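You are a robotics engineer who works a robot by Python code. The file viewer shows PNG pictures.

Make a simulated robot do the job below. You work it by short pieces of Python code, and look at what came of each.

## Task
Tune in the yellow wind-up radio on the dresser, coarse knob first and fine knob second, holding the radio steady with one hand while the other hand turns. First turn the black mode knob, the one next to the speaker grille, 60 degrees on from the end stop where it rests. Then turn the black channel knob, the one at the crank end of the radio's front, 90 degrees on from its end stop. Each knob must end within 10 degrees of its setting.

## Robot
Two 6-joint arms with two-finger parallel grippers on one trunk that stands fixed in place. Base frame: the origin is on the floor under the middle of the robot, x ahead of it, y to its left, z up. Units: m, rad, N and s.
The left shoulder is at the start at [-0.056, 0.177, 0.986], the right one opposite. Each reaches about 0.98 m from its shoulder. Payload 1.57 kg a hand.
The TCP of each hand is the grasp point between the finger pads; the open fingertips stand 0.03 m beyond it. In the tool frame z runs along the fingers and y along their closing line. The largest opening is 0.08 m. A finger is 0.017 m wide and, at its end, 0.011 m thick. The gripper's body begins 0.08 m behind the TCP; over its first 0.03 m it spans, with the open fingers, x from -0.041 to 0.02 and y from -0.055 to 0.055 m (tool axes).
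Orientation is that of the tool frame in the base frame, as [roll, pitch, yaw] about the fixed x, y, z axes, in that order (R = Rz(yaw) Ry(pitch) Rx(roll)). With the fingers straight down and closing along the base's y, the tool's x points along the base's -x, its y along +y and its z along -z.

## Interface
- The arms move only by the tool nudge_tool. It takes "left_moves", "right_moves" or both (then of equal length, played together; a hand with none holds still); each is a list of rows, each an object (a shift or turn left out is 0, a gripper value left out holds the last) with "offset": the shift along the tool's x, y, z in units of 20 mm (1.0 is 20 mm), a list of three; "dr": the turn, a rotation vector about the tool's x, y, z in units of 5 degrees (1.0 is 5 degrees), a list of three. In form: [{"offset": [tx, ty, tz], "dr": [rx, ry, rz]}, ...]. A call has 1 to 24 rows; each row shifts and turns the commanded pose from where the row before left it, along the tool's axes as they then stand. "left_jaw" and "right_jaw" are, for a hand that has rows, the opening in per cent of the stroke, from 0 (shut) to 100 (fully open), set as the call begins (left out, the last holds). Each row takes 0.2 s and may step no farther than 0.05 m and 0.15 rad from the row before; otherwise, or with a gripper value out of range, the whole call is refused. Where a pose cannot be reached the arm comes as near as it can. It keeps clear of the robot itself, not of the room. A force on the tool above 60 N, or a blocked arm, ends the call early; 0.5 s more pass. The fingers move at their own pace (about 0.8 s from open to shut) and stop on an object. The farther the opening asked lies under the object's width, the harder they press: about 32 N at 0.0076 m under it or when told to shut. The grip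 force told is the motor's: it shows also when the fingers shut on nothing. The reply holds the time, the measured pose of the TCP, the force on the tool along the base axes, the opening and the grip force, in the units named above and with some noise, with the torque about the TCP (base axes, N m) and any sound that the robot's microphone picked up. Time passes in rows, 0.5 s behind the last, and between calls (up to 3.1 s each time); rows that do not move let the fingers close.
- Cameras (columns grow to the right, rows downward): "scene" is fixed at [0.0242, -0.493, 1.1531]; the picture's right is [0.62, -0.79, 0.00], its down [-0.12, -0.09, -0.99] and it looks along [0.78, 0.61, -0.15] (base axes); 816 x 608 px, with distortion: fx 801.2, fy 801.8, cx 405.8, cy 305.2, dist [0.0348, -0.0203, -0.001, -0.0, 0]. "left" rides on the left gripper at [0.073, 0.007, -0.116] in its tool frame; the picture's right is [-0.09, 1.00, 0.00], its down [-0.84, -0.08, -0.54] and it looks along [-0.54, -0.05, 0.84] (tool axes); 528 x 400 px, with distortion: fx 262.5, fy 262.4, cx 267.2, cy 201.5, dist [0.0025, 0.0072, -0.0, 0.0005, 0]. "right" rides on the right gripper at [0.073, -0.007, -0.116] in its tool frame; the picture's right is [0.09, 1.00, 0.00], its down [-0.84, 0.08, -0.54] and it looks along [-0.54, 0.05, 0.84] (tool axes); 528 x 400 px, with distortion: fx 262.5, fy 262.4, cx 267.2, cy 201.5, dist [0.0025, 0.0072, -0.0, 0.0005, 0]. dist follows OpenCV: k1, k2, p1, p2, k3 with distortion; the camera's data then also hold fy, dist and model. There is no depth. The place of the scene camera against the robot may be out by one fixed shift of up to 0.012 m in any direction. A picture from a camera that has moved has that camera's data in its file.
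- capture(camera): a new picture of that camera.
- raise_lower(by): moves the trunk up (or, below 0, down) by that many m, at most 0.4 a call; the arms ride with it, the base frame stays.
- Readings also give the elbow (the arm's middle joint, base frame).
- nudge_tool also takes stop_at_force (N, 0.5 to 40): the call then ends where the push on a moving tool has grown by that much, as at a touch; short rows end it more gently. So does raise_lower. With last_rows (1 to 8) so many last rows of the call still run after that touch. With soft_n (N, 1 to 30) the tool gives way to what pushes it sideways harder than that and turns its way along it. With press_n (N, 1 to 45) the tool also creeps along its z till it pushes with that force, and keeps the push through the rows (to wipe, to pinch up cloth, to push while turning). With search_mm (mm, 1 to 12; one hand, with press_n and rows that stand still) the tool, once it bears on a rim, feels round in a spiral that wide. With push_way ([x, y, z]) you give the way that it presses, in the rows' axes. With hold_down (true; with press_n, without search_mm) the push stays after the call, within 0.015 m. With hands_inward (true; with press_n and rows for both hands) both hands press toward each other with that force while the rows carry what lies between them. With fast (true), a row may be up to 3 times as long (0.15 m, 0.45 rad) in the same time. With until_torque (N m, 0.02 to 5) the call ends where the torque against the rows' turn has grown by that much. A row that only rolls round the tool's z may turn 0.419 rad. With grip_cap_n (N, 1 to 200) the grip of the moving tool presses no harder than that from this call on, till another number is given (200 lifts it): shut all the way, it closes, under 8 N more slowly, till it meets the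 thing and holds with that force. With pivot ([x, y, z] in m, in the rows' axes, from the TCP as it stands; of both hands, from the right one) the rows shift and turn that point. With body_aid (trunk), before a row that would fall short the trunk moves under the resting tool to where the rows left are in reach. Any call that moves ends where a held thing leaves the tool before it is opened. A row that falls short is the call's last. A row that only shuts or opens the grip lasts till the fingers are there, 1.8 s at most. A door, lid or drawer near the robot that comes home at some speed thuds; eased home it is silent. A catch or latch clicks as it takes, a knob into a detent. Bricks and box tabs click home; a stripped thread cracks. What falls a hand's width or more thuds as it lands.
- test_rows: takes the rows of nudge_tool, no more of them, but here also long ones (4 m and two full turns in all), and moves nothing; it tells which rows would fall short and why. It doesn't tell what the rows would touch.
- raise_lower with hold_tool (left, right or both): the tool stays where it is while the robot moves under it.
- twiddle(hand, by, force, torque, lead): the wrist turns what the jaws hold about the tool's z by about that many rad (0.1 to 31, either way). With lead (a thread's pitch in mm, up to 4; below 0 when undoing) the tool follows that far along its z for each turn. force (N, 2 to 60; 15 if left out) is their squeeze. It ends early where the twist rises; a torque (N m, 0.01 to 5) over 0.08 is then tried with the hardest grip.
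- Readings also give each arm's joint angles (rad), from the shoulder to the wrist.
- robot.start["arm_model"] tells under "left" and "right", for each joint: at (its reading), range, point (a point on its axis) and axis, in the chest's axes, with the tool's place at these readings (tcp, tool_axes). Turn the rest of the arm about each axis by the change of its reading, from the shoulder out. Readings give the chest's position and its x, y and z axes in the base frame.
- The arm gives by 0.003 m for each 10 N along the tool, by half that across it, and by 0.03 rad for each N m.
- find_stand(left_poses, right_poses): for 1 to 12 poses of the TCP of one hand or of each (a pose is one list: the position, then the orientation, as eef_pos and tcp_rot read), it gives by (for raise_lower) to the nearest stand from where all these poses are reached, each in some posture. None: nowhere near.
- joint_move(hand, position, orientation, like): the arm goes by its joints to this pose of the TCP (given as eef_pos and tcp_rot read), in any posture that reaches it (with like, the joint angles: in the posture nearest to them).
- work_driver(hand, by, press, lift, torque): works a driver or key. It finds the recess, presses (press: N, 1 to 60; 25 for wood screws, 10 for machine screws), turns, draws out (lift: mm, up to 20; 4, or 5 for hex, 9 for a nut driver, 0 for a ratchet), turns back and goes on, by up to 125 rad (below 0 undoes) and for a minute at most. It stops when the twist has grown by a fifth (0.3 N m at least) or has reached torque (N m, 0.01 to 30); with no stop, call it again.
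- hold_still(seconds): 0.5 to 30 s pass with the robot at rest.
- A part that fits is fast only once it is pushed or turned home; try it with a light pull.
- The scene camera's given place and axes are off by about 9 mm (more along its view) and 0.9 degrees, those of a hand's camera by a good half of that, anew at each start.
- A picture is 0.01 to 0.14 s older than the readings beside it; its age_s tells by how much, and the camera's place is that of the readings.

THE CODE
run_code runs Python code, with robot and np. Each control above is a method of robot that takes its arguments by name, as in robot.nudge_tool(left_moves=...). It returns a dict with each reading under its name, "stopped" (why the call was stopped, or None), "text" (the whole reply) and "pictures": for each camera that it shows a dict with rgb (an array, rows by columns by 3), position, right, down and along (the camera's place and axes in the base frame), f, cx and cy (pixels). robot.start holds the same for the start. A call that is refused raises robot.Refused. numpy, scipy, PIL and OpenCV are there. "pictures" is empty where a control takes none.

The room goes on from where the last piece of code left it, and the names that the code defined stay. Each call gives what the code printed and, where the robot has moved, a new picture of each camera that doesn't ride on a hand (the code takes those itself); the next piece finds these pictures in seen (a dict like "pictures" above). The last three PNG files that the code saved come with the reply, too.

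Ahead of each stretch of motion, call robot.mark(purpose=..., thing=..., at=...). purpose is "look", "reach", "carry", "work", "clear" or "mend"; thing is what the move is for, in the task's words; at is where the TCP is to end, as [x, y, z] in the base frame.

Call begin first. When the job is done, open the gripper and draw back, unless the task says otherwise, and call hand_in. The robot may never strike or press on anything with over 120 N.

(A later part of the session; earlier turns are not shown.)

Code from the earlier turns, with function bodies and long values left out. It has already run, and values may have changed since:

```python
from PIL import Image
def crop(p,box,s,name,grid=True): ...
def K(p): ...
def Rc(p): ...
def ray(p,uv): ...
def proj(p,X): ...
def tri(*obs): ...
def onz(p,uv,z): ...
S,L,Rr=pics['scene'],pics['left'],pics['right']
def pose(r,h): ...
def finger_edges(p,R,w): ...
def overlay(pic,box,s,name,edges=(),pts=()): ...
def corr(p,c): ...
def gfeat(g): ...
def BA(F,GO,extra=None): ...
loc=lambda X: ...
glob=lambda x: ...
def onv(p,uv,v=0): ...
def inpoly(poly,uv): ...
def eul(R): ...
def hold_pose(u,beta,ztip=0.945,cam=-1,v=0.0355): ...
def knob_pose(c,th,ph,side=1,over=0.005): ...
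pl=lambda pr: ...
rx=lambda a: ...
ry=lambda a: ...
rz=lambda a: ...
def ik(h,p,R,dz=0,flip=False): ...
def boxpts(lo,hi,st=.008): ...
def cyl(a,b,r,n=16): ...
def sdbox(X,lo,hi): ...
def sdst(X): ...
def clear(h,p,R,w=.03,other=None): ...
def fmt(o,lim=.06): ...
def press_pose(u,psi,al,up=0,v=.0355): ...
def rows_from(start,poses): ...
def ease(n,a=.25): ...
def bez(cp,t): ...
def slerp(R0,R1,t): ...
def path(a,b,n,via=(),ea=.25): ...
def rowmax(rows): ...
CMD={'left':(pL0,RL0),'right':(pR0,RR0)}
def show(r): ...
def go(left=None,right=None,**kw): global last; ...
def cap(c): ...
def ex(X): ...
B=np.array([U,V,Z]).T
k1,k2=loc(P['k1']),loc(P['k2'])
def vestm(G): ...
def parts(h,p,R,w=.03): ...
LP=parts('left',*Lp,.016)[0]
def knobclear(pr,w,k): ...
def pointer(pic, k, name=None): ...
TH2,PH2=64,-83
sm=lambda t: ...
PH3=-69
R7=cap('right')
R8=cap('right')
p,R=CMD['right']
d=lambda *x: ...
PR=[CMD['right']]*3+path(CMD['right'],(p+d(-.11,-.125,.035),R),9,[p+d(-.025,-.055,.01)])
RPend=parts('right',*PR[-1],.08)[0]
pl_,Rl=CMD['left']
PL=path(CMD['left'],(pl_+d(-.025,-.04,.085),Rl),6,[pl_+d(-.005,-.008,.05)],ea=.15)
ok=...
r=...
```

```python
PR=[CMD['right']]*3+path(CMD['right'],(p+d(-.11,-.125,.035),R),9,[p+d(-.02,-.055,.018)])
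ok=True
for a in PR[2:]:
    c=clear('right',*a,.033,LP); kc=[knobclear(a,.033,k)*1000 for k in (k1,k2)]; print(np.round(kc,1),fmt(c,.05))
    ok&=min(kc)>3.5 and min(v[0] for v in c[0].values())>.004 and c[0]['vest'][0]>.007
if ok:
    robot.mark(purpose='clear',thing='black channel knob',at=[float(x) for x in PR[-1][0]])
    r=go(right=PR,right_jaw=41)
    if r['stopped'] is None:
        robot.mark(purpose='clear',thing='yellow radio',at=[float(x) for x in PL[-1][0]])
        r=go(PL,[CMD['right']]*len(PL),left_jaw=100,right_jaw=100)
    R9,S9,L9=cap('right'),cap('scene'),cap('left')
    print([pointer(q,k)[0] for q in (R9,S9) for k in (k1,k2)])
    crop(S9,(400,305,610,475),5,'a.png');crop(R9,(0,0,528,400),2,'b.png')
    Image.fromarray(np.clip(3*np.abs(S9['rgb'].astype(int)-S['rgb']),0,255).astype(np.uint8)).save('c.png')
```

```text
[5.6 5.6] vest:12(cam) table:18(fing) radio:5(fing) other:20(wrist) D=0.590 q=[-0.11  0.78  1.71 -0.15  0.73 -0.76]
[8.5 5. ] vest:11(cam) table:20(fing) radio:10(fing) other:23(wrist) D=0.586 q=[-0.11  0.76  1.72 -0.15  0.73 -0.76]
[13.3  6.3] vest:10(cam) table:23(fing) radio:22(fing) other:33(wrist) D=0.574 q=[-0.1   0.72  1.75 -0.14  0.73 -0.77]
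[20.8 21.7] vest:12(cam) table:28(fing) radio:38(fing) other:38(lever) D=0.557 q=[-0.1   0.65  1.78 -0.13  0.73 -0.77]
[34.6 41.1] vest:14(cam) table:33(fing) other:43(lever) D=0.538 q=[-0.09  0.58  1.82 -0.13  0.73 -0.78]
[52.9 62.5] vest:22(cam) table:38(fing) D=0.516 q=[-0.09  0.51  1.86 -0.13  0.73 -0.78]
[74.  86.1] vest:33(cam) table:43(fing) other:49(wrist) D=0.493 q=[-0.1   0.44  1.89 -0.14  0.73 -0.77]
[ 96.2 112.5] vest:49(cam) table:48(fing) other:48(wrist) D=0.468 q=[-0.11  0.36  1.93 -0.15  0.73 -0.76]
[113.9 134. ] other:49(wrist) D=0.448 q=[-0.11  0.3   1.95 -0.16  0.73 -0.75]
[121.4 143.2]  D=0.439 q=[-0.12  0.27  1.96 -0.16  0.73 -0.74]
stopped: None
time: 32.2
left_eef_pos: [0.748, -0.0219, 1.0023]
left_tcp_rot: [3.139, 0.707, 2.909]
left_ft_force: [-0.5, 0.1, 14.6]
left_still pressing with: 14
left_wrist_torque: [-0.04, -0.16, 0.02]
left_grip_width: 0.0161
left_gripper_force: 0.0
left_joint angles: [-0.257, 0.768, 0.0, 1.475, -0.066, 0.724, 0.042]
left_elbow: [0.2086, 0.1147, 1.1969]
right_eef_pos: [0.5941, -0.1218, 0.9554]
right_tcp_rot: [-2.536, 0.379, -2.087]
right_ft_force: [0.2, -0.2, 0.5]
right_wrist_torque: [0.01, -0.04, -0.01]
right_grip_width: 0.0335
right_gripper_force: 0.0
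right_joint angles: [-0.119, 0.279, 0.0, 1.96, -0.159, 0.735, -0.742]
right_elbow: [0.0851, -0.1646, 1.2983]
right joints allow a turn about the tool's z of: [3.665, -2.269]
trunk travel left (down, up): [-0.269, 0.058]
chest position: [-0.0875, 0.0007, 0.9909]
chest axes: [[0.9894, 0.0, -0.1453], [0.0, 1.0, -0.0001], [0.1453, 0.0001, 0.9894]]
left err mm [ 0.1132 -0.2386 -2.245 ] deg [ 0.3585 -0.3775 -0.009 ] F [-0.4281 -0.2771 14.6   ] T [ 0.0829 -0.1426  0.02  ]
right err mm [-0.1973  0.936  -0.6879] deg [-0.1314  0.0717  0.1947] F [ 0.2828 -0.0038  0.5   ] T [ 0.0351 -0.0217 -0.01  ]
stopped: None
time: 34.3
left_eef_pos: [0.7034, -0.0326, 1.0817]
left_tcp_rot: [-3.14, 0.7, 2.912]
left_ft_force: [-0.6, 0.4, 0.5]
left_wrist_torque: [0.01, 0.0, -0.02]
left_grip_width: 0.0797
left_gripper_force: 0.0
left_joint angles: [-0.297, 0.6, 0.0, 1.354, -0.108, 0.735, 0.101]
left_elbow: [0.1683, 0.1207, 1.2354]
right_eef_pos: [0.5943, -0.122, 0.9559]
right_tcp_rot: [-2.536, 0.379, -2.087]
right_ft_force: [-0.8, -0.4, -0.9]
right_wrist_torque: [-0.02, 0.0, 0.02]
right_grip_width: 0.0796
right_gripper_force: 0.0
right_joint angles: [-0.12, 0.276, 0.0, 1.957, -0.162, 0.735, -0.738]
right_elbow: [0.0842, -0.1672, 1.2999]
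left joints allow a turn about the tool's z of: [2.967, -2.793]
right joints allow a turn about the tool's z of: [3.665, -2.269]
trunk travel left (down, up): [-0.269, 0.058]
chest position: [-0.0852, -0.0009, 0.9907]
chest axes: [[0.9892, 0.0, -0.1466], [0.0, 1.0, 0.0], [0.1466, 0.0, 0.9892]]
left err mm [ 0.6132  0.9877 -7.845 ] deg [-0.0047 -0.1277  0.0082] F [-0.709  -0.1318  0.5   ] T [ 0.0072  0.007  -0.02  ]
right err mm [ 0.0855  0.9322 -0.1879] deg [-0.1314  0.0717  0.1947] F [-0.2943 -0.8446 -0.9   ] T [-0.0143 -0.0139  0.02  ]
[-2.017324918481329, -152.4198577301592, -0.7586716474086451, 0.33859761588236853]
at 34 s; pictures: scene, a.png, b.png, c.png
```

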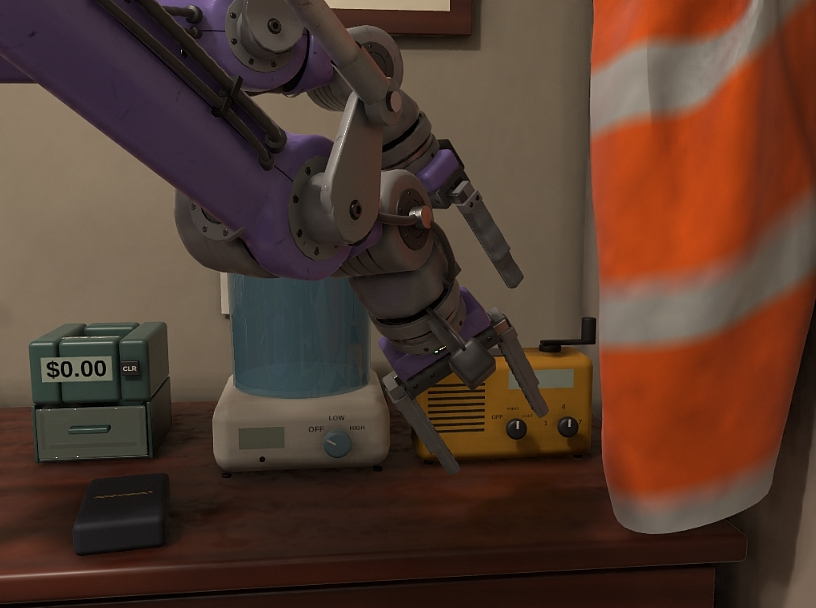

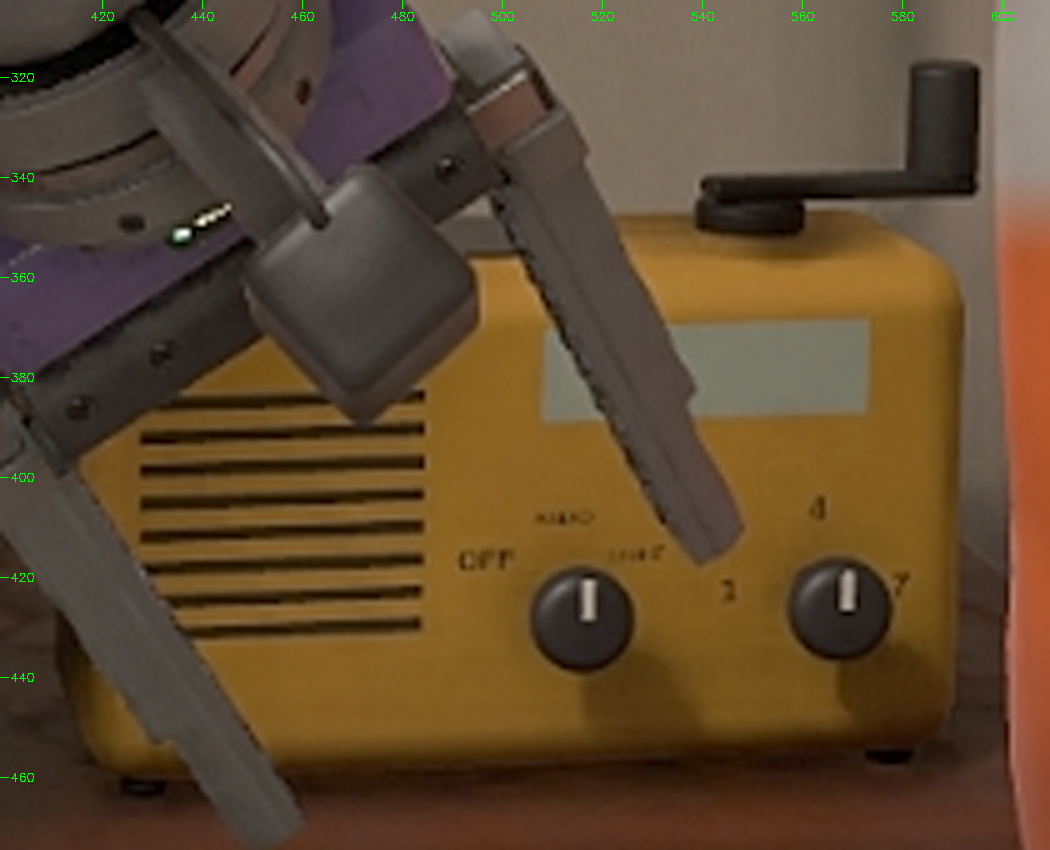

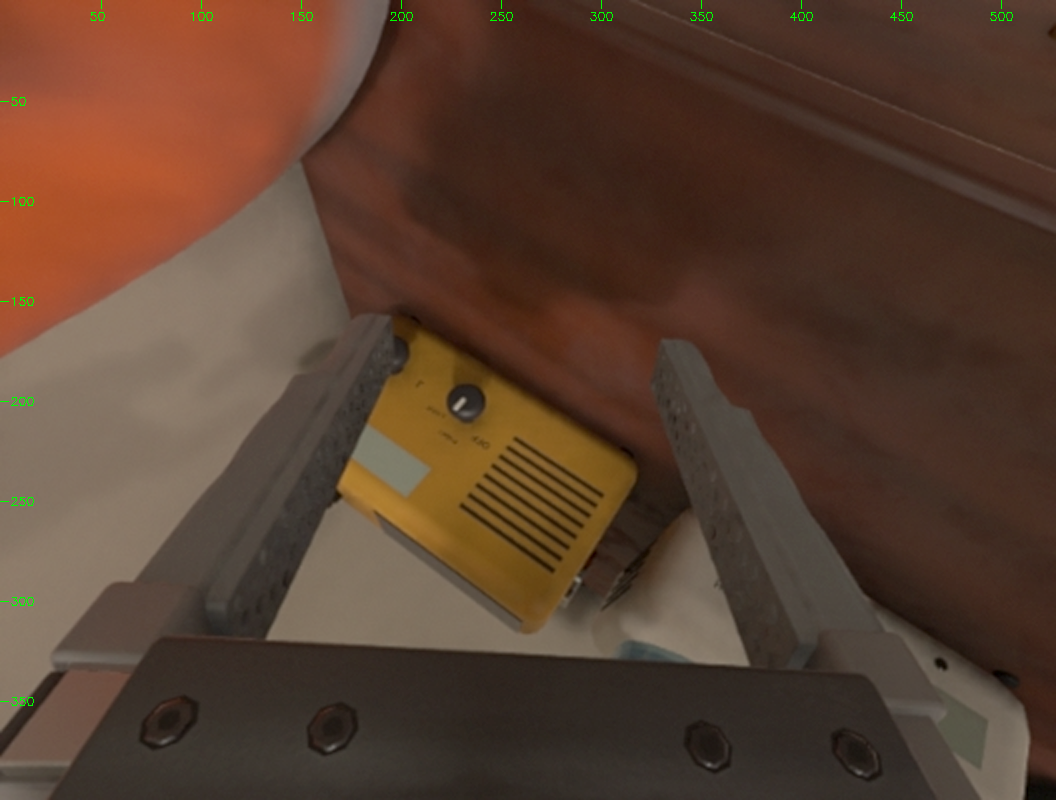

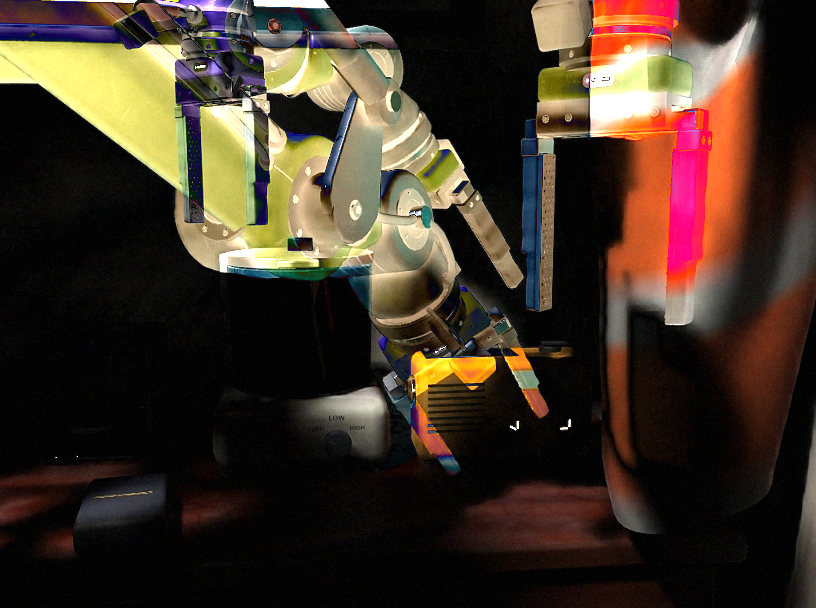

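Request:
hand_in()

```text
Handed in.
```

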